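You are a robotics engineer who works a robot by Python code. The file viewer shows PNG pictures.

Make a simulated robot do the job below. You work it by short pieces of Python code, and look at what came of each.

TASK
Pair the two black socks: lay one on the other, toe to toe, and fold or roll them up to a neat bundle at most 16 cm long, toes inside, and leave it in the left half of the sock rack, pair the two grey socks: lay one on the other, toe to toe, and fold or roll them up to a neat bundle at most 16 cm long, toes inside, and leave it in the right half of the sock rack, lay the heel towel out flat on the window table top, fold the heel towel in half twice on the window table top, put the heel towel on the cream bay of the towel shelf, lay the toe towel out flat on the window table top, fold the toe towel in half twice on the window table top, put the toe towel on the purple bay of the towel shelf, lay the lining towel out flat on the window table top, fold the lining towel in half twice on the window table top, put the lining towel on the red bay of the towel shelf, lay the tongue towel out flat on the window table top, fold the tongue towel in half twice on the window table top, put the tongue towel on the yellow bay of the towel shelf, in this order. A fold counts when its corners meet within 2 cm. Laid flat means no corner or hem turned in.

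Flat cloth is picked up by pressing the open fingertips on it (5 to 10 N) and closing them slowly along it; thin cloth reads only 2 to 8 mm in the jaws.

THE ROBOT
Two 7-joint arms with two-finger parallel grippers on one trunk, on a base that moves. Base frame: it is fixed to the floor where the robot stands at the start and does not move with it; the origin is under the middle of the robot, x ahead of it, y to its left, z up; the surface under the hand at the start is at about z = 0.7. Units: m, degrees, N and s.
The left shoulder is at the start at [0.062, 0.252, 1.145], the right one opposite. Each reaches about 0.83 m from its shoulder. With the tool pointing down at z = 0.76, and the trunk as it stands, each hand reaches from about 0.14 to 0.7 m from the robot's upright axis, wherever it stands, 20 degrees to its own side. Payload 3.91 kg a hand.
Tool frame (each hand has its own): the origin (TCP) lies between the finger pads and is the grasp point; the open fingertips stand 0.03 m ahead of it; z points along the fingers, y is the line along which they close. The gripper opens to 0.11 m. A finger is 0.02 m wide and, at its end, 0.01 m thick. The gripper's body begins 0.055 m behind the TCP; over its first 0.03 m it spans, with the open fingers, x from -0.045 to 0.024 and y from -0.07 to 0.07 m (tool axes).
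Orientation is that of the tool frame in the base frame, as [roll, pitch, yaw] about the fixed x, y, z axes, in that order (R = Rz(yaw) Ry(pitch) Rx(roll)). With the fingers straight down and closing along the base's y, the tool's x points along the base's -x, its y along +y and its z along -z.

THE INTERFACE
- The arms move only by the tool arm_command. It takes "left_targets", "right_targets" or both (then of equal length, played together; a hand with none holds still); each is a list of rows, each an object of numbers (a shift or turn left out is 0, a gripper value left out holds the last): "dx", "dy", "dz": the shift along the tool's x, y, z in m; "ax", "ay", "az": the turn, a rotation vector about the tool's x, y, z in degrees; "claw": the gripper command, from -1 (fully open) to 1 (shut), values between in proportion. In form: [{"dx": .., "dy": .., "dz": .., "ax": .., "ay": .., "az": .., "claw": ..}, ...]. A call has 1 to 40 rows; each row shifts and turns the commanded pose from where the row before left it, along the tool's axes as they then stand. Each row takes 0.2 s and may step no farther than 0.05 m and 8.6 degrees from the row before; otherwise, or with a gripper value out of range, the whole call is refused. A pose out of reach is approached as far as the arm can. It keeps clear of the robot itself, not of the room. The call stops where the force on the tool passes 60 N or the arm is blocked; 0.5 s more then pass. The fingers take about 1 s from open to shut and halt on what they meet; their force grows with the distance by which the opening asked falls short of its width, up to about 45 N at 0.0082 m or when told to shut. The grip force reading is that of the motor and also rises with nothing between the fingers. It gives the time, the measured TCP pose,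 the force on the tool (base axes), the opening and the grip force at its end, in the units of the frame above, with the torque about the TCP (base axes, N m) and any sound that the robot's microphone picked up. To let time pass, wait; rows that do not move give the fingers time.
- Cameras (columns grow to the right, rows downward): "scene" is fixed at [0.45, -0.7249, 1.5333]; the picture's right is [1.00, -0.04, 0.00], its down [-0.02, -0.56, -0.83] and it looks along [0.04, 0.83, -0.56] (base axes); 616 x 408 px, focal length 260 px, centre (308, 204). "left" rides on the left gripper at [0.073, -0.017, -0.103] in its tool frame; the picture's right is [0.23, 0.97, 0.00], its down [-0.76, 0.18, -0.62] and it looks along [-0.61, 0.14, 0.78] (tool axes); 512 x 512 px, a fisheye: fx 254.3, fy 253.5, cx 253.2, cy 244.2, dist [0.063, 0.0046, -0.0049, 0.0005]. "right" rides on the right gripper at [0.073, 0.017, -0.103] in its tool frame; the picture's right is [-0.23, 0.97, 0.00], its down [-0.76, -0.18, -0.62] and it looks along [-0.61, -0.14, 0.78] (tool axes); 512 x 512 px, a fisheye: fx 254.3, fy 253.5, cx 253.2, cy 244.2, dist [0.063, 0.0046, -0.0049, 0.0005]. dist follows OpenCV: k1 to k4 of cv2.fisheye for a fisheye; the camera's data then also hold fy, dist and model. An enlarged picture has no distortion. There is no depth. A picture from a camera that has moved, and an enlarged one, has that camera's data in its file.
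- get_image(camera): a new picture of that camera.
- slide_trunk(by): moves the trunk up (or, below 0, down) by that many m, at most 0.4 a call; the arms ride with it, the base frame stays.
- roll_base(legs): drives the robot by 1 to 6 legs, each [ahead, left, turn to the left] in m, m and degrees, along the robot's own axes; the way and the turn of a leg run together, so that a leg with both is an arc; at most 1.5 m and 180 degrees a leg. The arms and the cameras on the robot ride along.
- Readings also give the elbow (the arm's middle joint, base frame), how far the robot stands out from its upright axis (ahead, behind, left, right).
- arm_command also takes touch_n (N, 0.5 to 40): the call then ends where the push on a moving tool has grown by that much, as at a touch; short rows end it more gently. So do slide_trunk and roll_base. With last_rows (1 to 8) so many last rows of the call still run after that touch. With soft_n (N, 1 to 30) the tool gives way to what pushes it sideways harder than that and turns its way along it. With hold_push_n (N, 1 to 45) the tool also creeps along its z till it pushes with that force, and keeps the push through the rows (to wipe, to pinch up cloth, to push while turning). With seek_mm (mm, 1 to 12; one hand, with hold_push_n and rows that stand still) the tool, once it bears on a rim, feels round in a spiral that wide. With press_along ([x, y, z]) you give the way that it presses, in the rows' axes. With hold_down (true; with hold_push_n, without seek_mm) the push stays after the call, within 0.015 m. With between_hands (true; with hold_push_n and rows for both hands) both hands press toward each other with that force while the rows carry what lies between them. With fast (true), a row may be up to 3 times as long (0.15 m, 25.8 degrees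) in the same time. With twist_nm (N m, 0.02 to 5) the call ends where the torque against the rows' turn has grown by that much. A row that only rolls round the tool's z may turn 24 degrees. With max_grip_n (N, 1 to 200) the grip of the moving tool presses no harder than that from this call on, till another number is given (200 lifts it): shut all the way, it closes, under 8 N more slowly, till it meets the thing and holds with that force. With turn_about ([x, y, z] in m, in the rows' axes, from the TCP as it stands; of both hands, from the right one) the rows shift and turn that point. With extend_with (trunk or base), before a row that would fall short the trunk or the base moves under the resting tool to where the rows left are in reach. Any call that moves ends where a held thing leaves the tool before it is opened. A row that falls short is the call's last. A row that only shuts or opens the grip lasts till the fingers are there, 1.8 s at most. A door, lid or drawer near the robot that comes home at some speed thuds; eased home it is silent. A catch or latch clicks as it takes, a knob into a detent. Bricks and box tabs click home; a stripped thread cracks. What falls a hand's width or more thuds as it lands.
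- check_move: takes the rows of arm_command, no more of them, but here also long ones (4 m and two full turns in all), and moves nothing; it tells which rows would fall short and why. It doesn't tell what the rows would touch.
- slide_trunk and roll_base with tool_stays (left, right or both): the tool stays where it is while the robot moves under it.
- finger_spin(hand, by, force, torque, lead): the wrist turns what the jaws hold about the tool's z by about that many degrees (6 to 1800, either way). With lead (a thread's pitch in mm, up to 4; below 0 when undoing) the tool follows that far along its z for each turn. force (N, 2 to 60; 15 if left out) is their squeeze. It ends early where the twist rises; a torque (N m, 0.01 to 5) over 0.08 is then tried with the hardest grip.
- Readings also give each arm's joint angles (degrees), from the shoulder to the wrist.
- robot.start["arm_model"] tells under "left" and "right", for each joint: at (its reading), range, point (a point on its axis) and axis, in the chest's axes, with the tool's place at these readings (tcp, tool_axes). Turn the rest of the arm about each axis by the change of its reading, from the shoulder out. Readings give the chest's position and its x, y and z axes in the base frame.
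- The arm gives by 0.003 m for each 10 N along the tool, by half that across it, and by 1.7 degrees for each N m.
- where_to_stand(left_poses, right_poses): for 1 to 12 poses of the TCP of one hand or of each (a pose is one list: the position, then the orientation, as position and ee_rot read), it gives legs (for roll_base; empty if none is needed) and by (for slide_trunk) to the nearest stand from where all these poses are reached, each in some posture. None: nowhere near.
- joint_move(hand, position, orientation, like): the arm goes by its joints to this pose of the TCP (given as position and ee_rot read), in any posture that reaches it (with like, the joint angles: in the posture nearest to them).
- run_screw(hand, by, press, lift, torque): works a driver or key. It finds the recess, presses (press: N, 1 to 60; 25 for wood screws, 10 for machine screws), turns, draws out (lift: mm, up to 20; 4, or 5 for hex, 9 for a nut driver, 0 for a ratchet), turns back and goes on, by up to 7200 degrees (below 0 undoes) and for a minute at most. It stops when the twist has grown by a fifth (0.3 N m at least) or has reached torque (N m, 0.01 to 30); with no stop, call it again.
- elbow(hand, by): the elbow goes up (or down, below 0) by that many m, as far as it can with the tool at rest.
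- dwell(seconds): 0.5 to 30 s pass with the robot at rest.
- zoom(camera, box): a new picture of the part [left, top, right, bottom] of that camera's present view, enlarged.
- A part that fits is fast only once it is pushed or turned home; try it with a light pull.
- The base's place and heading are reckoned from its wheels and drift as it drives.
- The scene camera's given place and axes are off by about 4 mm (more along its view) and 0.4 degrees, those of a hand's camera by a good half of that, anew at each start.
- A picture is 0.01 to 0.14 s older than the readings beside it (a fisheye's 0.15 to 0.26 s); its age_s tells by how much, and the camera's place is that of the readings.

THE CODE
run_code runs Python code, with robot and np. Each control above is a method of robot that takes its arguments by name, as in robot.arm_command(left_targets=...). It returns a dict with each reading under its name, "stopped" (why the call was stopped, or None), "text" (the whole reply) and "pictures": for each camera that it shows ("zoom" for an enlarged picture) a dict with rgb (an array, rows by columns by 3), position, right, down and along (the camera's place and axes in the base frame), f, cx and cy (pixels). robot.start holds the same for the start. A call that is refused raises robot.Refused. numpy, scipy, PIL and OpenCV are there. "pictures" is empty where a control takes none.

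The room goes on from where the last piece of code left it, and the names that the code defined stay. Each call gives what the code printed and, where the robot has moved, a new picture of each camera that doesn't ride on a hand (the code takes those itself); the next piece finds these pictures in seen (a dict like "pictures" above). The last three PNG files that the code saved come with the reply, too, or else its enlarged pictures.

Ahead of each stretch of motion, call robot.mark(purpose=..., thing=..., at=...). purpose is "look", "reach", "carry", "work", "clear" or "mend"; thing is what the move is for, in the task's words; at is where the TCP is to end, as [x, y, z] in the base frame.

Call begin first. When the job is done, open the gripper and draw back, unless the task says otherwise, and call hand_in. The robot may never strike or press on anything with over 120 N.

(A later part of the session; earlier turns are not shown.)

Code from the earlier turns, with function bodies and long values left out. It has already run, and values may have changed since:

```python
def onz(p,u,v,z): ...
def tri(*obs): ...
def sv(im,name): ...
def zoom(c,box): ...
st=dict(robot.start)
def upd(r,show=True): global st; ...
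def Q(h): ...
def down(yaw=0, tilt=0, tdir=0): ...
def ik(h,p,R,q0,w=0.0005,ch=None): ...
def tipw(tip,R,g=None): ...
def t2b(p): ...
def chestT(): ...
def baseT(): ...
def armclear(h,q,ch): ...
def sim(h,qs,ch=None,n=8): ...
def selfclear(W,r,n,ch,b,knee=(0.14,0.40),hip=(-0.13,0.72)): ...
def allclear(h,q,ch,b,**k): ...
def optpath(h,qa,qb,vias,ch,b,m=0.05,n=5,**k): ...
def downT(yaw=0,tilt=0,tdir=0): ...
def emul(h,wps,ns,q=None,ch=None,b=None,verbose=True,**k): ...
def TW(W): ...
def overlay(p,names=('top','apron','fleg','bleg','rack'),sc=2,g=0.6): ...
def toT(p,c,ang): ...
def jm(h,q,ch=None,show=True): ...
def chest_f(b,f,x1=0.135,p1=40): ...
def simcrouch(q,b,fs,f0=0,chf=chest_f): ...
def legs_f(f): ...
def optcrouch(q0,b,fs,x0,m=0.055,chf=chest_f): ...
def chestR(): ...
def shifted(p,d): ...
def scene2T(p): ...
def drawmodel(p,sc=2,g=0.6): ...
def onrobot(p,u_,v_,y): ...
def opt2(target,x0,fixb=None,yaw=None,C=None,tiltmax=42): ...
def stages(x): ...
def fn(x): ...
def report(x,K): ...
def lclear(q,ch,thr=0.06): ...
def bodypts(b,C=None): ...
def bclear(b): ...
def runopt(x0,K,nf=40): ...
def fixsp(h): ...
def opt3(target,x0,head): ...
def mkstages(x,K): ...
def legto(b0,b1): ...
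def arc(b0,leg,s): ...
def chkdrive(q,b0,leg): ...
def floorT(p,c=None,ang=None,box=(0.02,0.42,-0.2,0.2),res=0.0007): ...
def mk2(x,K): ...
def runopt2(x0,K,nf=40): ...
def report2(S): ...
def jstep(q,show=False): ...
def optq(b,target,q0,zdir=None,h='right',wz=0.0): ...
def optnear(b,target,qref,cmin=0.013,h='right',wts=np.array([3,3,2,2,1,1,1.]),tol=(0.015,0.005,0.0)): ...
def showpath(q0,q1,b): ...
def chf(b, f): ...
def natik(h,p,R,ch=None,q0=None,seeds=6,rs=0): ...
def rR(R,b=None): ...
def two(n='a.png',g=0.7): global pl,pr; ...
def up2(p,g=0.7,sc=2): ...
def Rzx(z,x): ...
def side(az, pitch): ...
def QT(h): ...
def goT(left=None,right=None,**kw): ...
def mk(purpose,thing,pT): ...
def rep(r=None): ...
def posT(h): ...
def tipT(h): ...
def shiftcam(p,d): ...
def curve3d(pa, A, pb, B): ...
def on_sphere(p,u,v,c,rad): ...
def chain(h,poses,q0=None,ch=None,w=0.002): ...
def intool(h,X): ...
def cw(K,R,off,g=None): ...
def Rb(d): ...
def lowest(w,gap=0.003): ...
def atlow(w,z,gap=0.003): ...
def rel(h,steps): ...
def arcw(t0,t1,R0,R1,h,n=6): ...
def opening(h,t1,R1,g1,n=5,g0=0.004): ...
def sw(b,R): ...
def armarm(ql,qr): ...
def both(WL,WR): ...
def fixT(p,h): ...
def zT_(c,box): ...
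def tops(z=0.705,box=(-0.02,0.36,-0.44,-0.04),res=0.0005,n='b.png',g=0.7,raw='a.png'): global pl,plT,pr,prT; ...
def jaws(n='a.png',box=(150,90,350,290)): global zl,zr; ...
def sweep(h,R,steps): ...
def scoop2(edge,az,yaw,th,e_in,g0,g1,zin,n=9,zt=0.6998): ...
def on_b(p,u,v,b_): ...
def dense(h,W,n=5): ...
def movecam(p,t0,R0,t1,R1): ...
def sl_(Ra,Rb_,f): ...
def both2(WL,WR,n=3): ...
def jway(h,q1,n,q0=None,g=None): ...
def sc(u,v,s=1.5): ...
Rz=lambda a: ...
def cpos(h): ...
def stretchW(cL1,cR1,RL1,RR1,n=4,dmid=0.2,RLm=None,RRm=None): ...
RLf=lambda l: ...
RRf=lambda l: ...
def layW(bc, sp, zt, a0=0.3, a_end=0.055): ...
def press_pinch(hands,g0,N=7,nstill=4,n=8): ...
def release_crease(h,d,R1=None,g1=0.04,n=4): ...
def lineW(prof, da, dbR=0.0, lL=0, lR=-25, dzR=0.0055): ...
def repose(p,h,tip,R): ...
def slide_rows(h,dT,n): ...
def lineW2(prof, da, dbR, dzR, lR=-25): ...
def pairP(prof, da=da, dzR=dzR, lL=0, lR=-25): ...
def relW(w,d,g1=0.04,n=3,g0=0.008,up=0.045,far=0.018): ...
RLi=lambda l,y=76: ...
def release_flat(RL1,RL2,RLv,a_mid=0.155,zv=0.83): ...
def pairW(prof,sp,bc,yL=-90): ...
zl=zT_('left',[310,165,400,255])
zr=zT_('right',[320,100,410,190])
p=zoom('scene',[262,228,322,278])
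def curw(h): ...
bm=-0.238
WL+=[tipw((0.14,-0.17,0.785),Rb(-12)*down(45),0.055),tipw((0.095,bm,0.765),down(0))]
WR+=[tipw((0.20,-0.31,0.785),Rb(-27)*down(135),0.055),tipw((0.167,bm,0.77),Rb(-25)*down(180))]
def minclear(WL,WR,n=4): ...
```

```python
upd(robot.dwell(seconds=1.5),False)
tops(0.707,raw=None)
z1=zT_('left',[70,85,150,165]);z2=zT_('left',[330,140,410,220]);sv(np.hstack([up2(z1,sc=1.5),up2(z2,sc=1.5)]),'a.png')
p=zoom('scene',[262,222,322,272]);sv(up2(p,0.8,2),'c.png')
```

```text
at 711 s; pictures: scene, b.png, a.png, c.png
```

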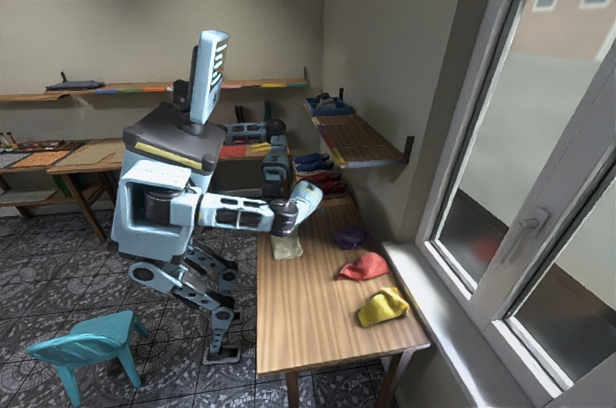

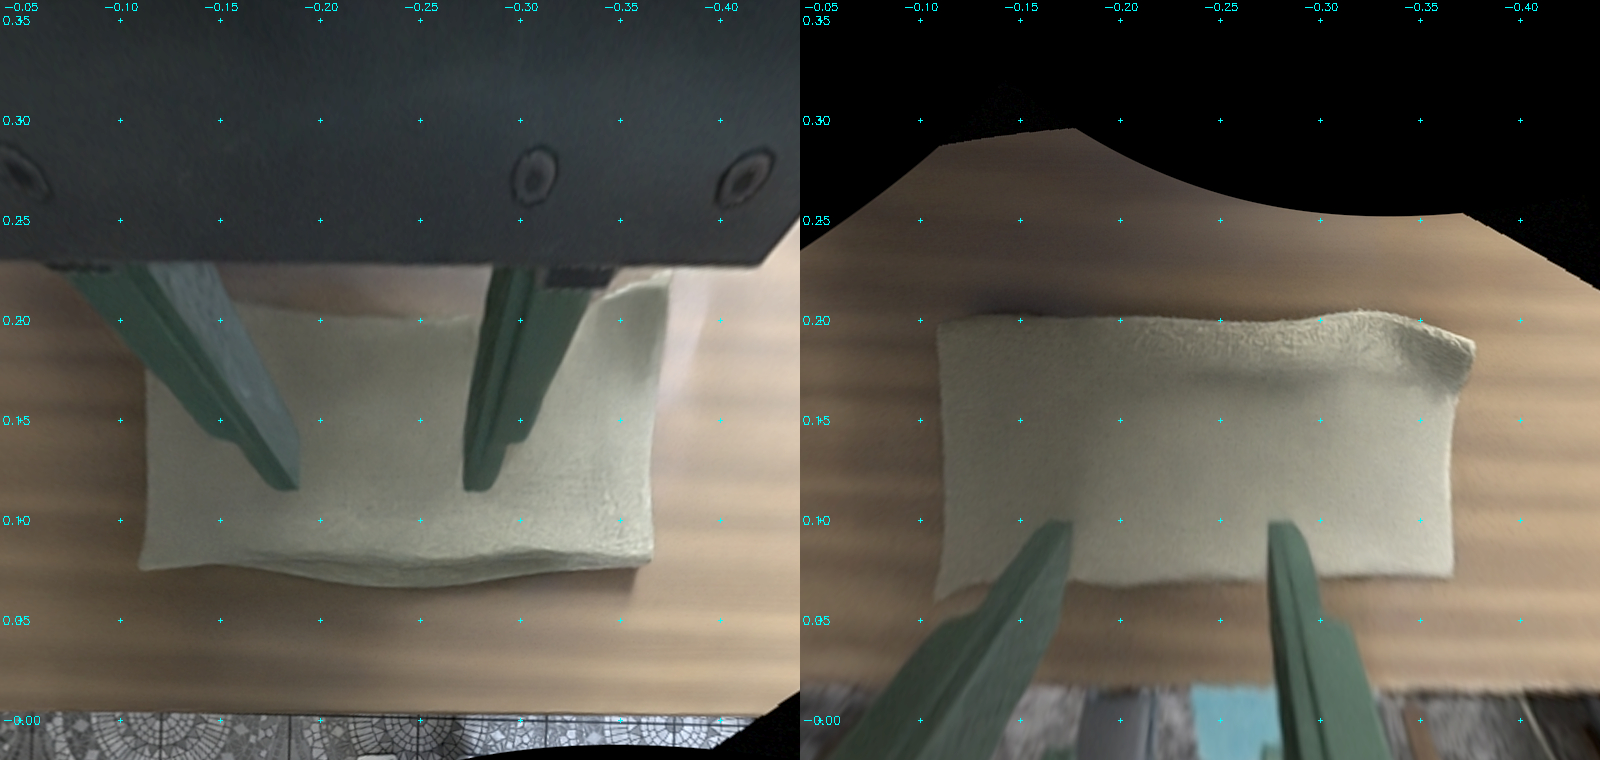

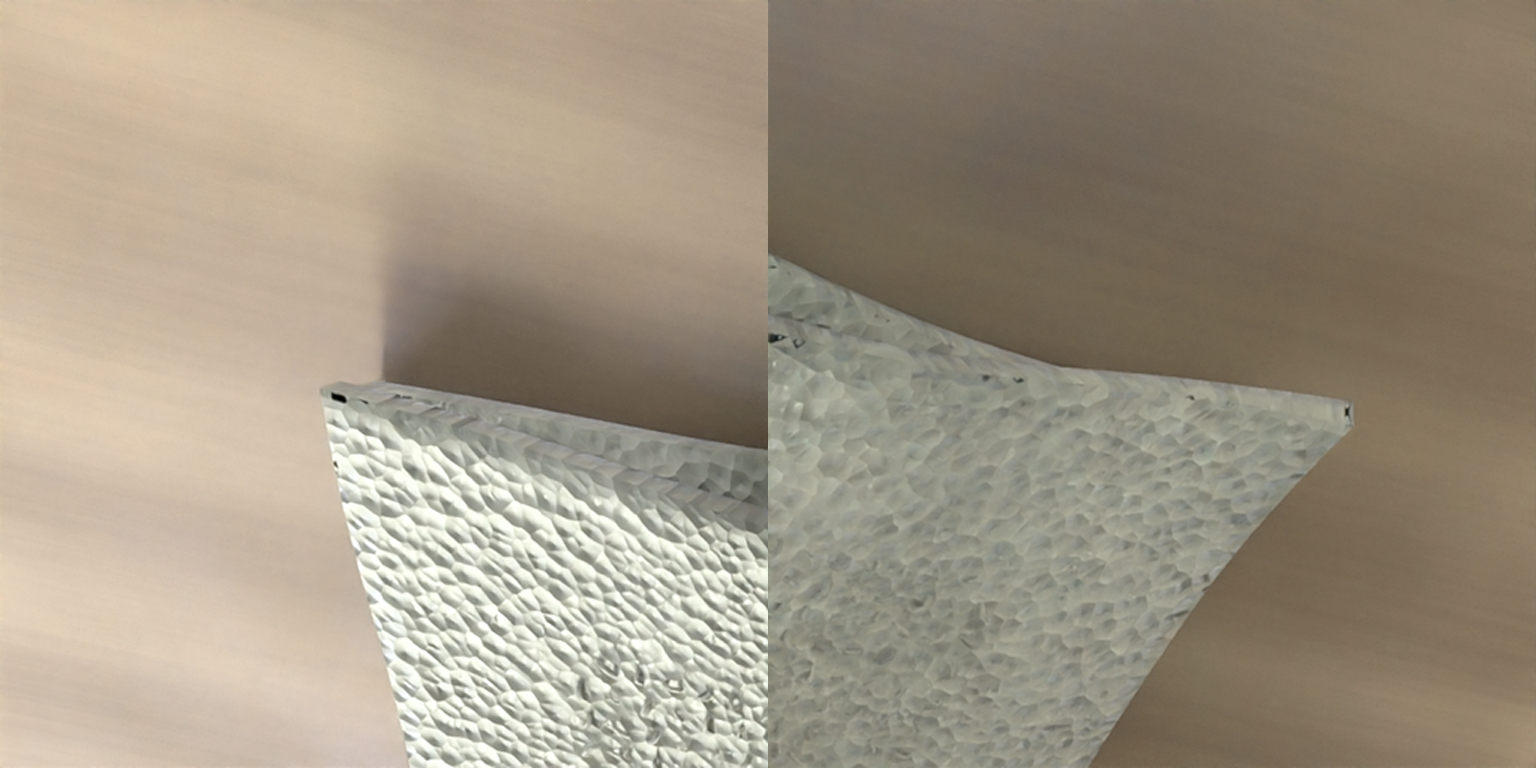

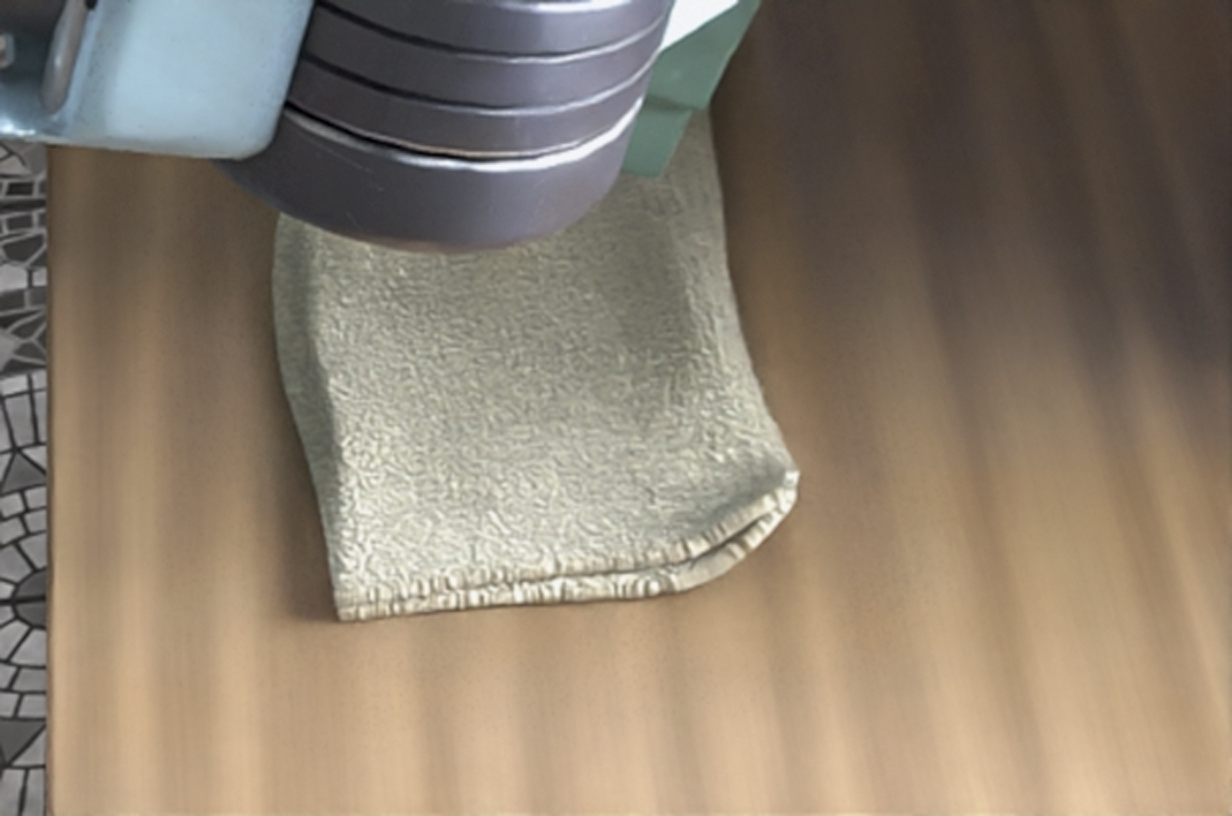

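```python
WL,WR=lineW([(0.106,-0.2425,0.735,0,1),(0.106,-0.2425,0.7115,0,1)],0.070,dbR=-0.0015)
minclear(WL,WR)
mk('reach','heel towel',WL[-1][0])
r=goT(WL,WR,ns=[2,2],show=False);rep(r)
mk('work','heel towel',WL[-1][0]+[0,0,-0.004])
r=press_pinch(['left','right'],0.055,N=9,nstill=5,n=10);rep(r)
tops(0.707)
```

```text
armarm (0.021, 'body', 'body', 3) L (0.041, 'finger/top', 7) R (0.042, 'finger/top', 7) err 0
t 712.4 stop None
  left tip [ 0.106 -0.243  0.71 ] gap 0.0547 F [0.0, 0.3, 0.5] q [112.6, 10.0, -122.1, 106.4, 74.6, -60.3, 101.7] (0.04, 'finger/top')
  right tip [ 0.174 -0.244  0.717] gap 0.0554 F [1.1, 0.4, -0.3] q [94.5, 1.1, -93.9, 60.9, 94.0, -87.5, -120.6] (0.043, 'finger/top')
t 716.0 stop None
  left tip [ 0.106 -0.243  0.708] gap 0.0082 F [0.3, 1.8, 7.8] q [111.9, 10.0, -122.0, 105.5, 74.8, -60.3, 100.6] (0.036, 'finger/top')
  right tip [ 0.17  -0.243  0.709] gap 0.0077 F [0.8, 0.5, 11.2] q [93.5, 1.0, -94.0, 60.9, 93.1, -86.8, -120.2] (0.034, 'finger/top')
at 716 s; pictures: scene, b.png, a.png
```

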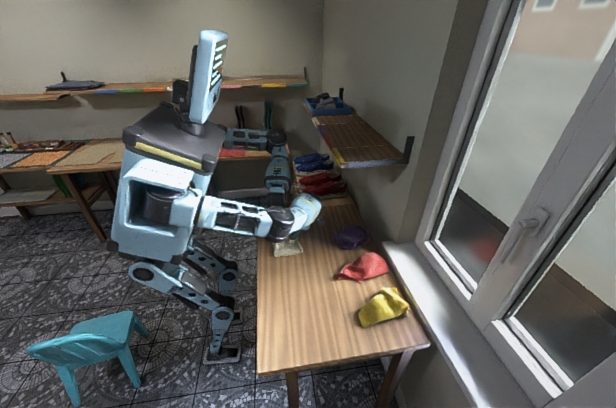

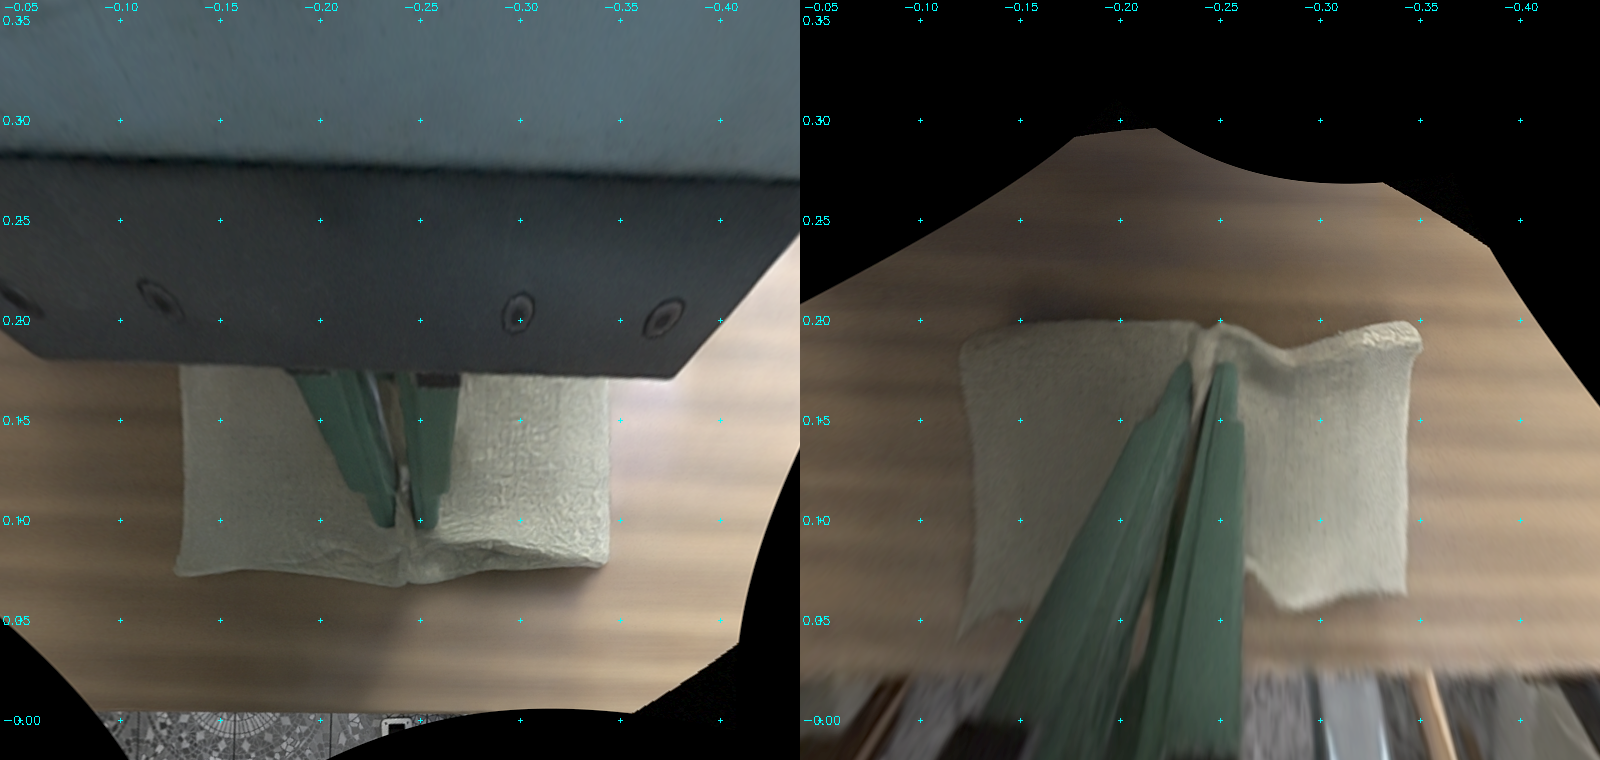

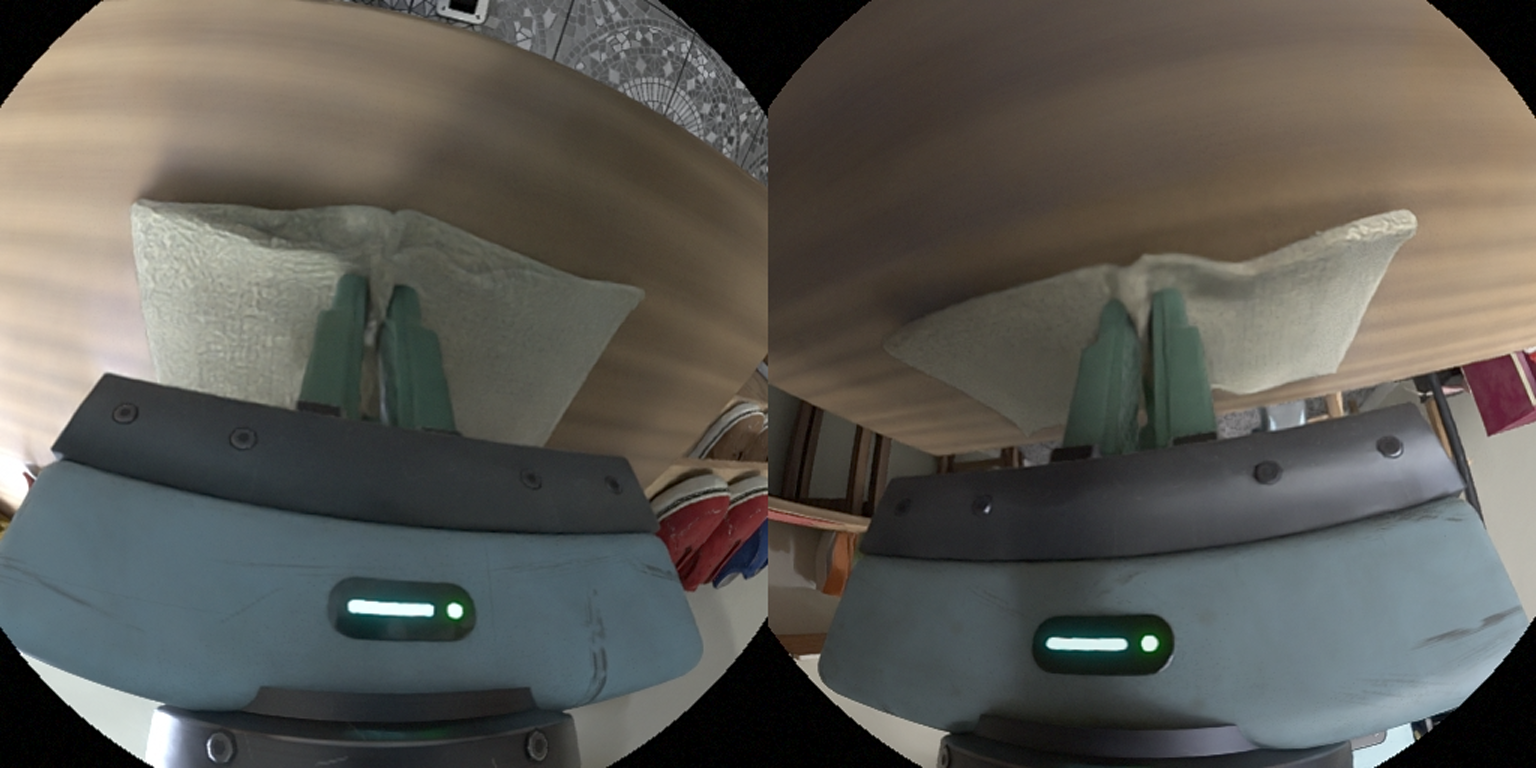

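```python
jaws(box=(170,110,330,270))
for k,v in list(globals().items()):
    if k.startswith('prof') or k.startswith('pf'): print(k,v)
da=float(tipT('right')[0]-tipT('left')[0]);dzR=float(tipT('right')[2]-tipT('left')[2]);print(da,dzR)
am=float((tipT('right')[0]+tipT('left')[0])/2)
profF2=[(am,-0.243,0.76,0,0),(am-0.02,-0.255,0.84,-20,0),(0.03,-0.27,0.845,-60,-15),(-0.04,-0.258,0.815,-90,-30),(-0.055,-0.258,0.79,-90,-30),(-0.045,-0.258,0.745,-90,-30),(0,-0.258,0.728,-90,-30),(0.175,-0.258,0.721,-90,-28)]
WL,WR=pairP(profF2,da=da,dzR=dzR)
minclear(WL,WR);goT(WL,WR,ns=[2,3,4,4,1,2,2,6],check=True)
```

```text
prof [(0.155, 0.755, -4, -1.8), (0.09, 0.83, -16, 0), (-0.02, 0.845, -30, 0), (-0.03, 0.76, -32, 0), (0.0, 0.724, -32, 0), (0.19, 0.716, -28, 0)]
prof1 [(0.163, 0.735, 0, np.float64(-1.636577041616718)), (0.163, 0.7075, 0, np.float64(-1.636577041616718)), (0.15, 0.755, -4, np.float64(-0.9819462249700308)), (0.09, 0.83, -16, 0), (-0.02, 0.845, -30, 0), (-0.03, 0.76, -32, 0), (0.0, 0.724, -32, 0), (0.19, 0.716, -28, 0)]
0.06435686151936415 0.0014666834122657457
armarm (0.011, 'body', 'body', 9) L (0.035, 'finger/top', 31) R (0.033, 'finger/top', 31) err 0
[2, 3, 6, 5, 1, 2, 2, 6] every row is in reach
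at 716 s; pictures: scene, a.png
```

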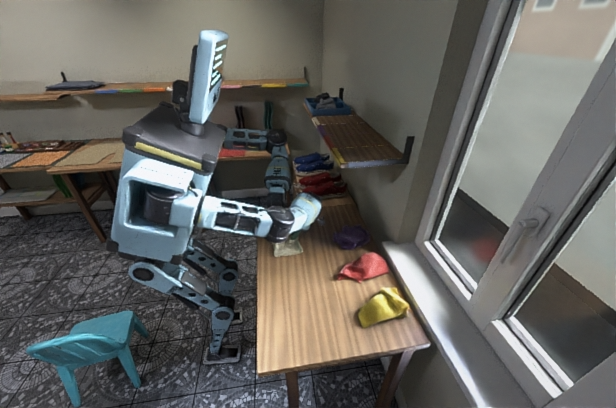

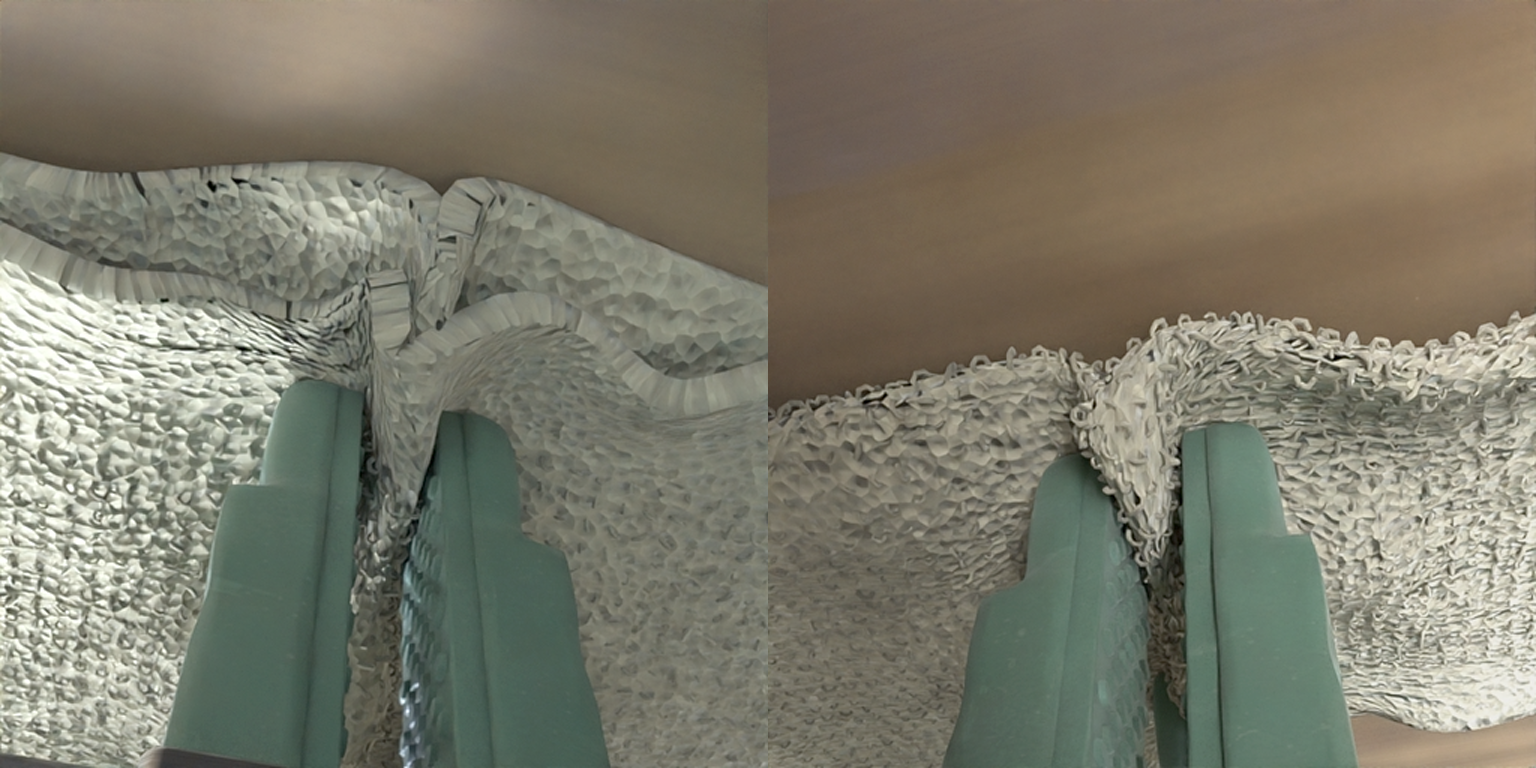

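```python
WL,WR=pairP(profF2,da=0.0655,dzR=dzR)
mk('work','heel towel',WL[-1][0])
r=goT(WL[:5],WR[:5],ns=[2,3,6,5,1],show=False);rep(r)
two()
p=zoom('scene',[225,195,305,275]);sv(up2(p,0.8,1.5),'b.png')
```

```text
t 719.9 stop None
  left tip [-0.058 -0.227  0.784] gap 0.0075 F [0.1, -3.6, -0.3] q [110.0, 16.7, -113.9, 121.9, 100.6, -63.7, 9.1] (0.099, 'finger/top')
  right tip [-0.056 -0.29   0.787] gap 0.007 F [-1.1, 4.1, -0.3] q [86.4, 36.7, -94.3, 129.6, 85.3, -62.3, 2.2] (0.099, 'finger/top')
at 721 s; pictures: scene, a.png, b.png
```

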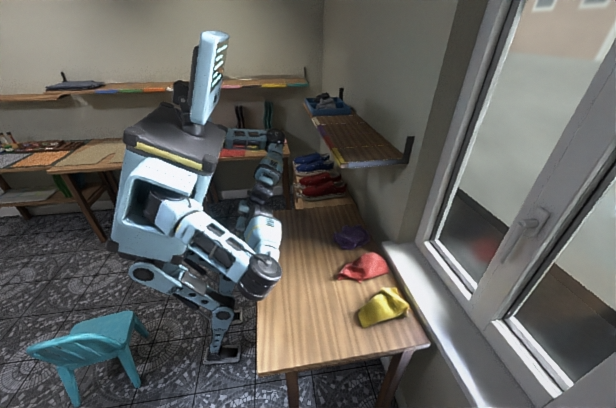

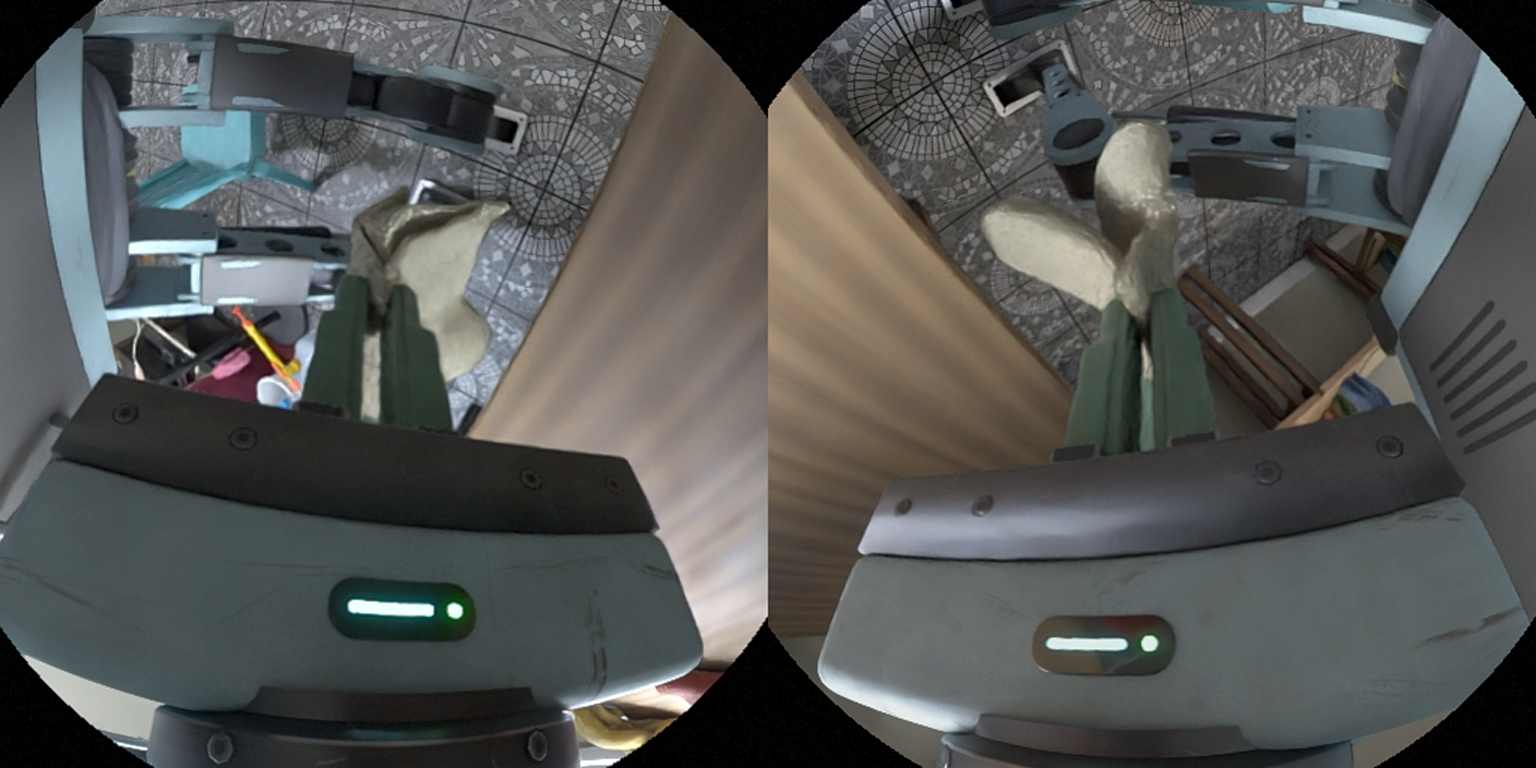

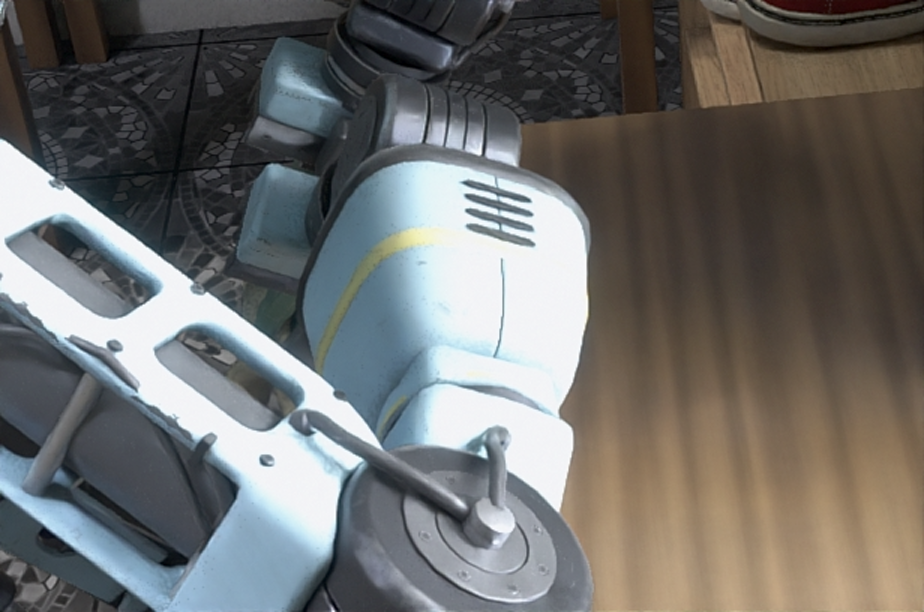

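```python
WL,WR=pairP(profF2,da=0.0625,dzR=dzR)
minclear(WL[5:],WR[5:])
r=goT(WL[5:],WR[5:],ns=[2,2,7],show=False);rep(r)
tops(0.71)
```

```text
armarm (0.013, 'body', 'body', 3) L (0.035, 'finger/top', 11) R (0.033, 'finger/top', 11) err 0
t 723.8 stop None
  left tip [ 0.175 -0.226  0.721] gap 0.0074 F [0.2, -2.6, -0.6] q [103.6, 8.7, -108.9, 67.6, 110.4, -80.5, -34.6] (0.036, 'finger/top')
  right tip [ 0.174 -0.289  0.722] gap 0.007 F [-1.2, 3.4, 1.2] q [89.0, 21.6, -87.2, 75.7, 104.7, -73.2, -38.4] (0.033, 'finger/top')
at 724 s; pictures: scene, b.png, a.png
```

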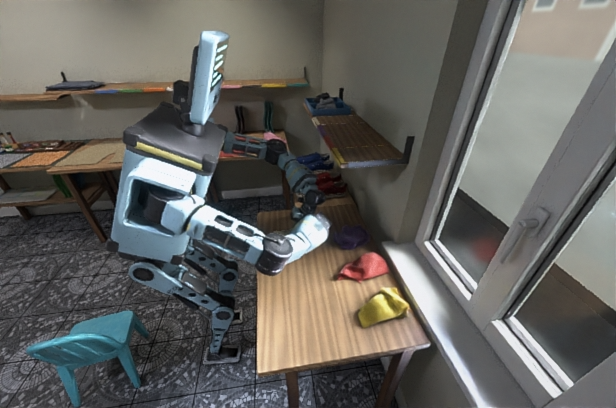

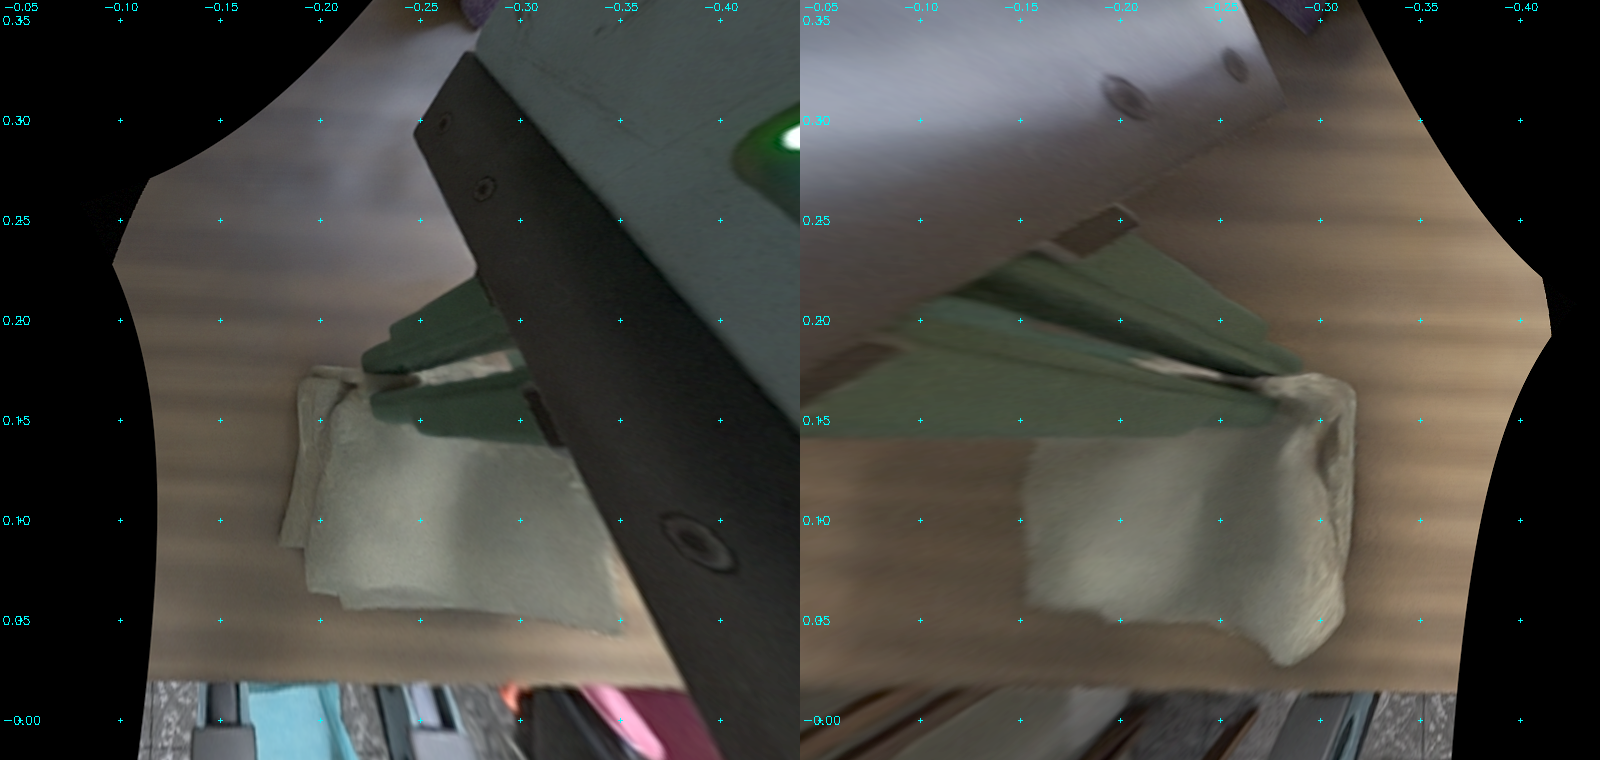

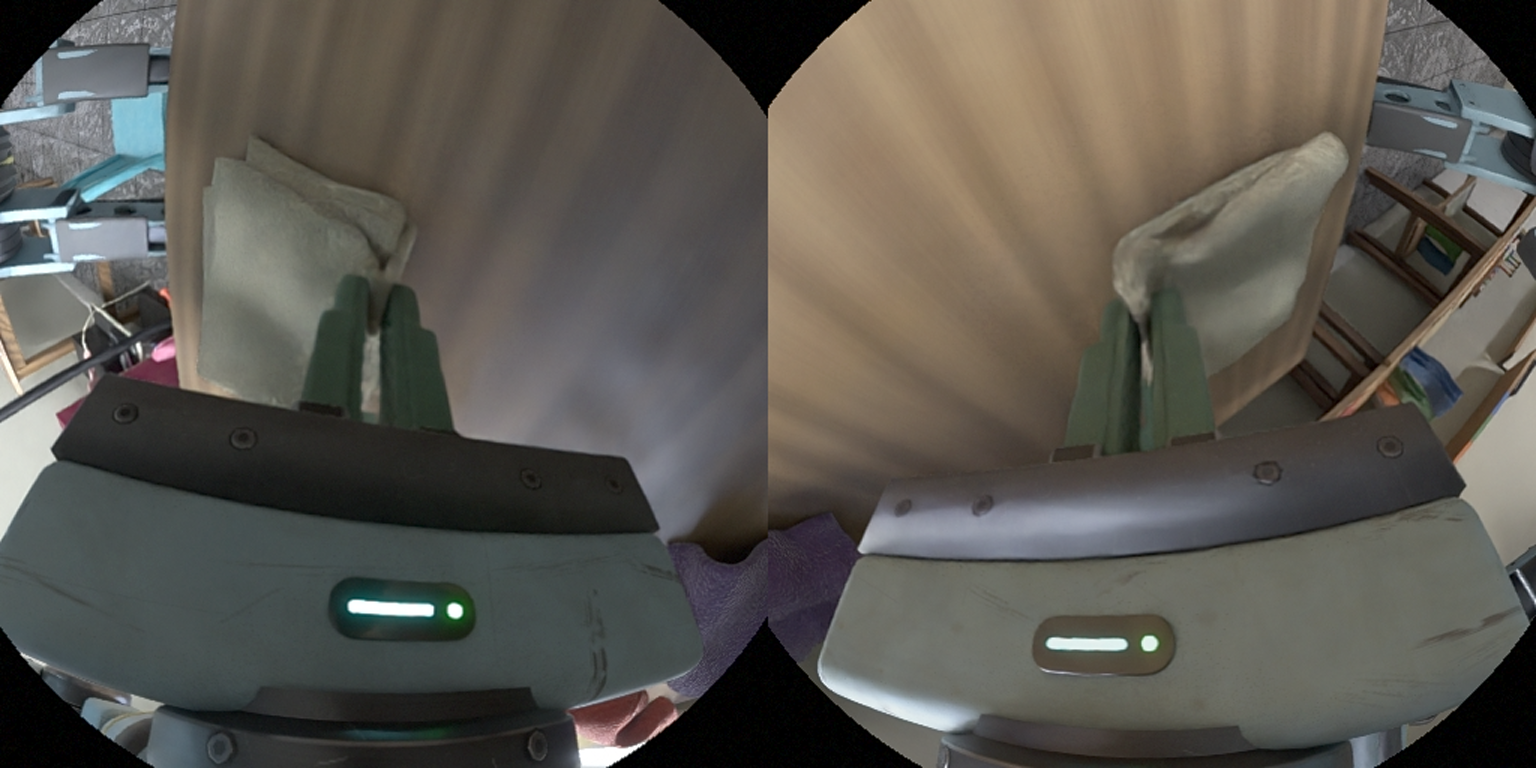

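```python
z1=zT_('left',[120,75,200,155]);z2=zT_('right',[260,190,360,290]);sv(np.hstack([up2(z1,sc=1.5),up2(z2,sc=1.5)]),'a.png')
p=zoom('scene',[255,215,315,265]);sv(up2(p,0.8,2),'b.png')
print(z1['position'],z2['position'])
```

```text
[ 0.22343111 -0.15555972  0.84456794] [ 0.19402061 -0.4121192   0.80838884]
at 724 s; pictures: a.png, b.png
```

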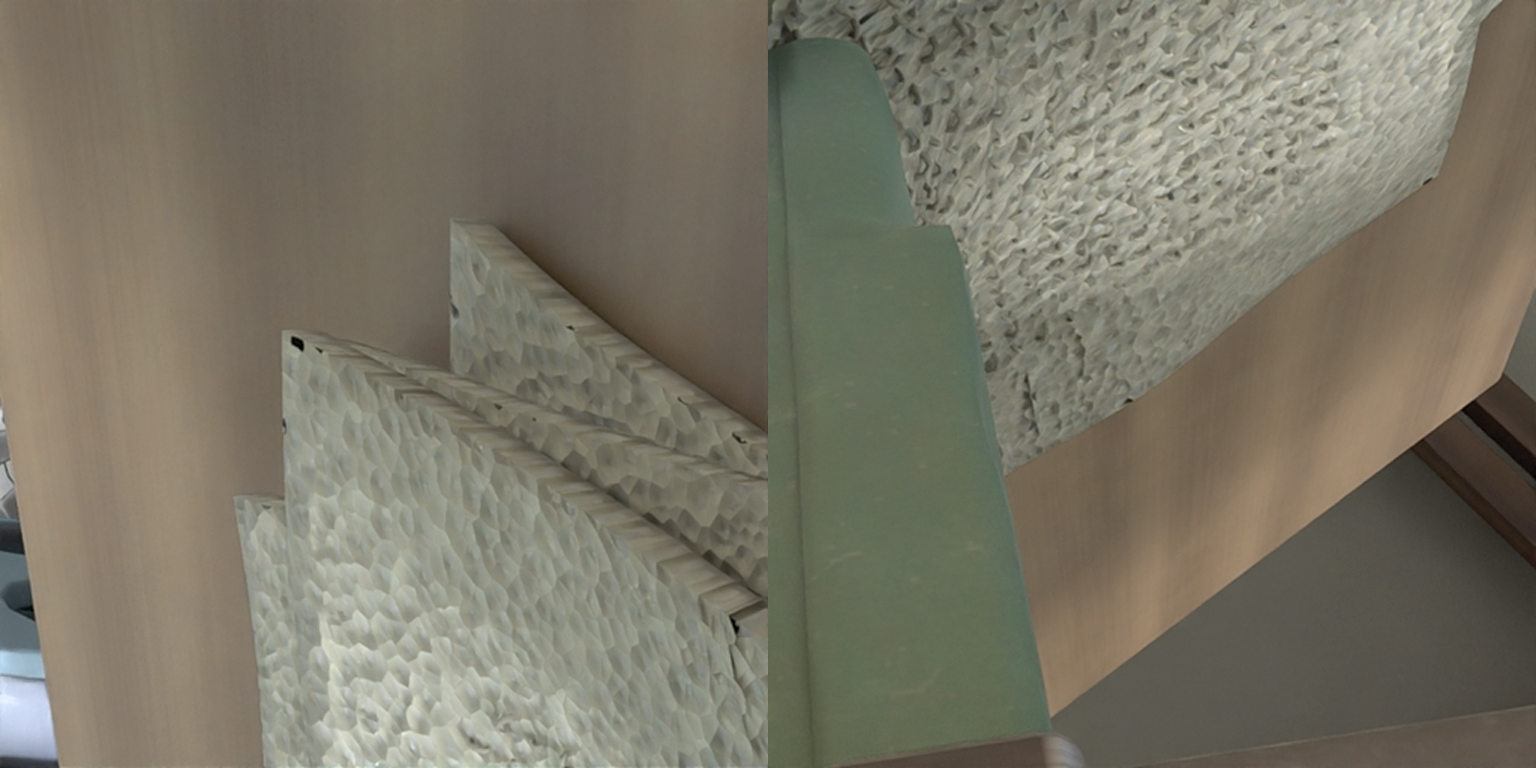

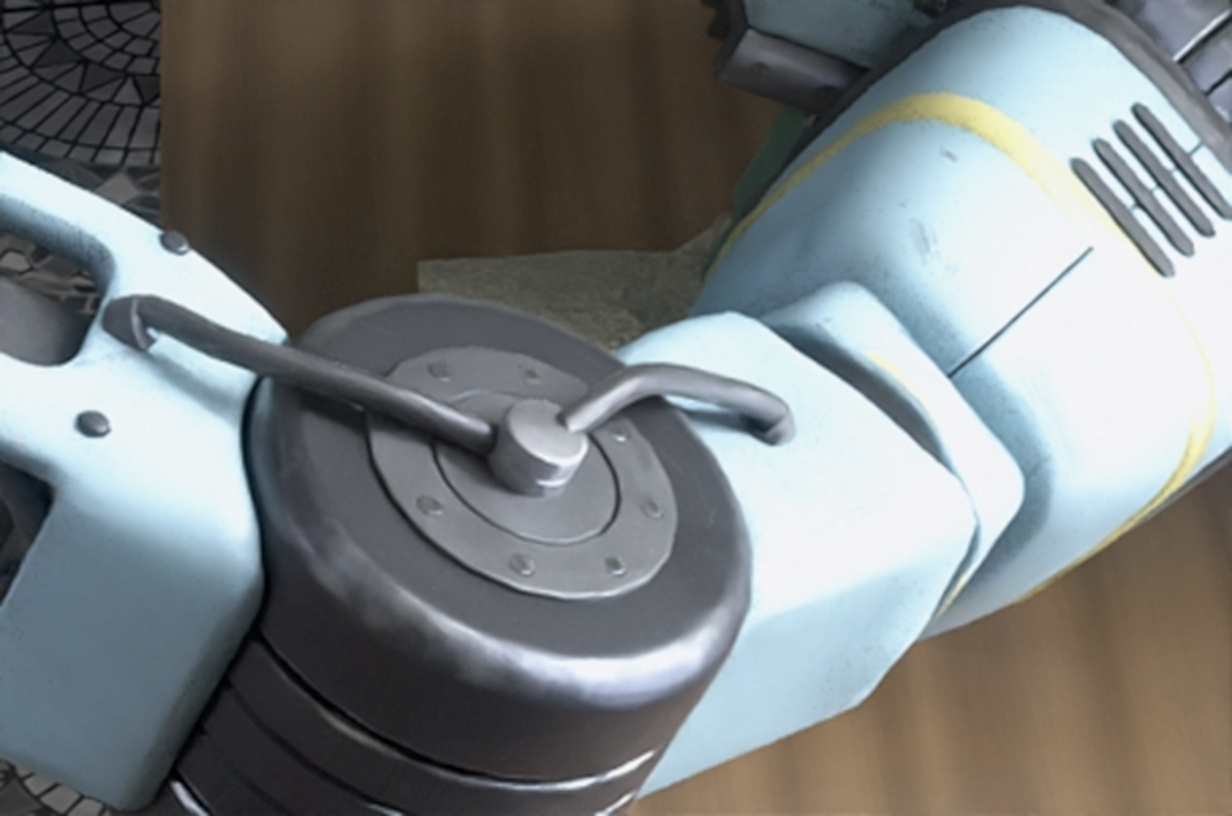

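```python
z3=zT_('left',[190,100,290,200]);z4=zT_('left',[125,80,285,240]);sv(np.hstack([up2(z3,sc=1.5),up2(z4,sc=1.5)]),'a.png')
z5=zT_('right',[215,70,395,250]);sv(up2(z5,sc=2),'b.png')
pS=scene2T(p)
print('B',tri((z1,283/1.5,335/1.5),(z2,669/1.5,180/1.5)),tri((z1,283/1.5,335/1.5),(pS,419/2,263/2)))
for nm,(u,v) in dict(A=(451,222),C=(235,497)).items(): print(nm,[onz(z1,u/1.5,v/1.5,z).round(4) for z in(0.704,0.708,0.715)])
```

```text
B (array([ 0.0788, -0.191 ,  0.7246]), [0.002, 0.002]) (array([ 0.0745, -0.1928,  0.7172]), [0.0009, 0.0009])
A [array([ 0.0812, -0.181 ,  0.704 ]), array([ 0.0852, -0.1803,  0.708 ]), array([ 0.0923, -0.179 ,  0.715 ])]
C [array([ 0.0483, -0.2146,  0.704 ]), array([ 0.0533, -0.213 ,  0.708 ]), array([ 0.062, -0.21 ,  0.715])]
at 724 s; pictures: a.png, b.png
```

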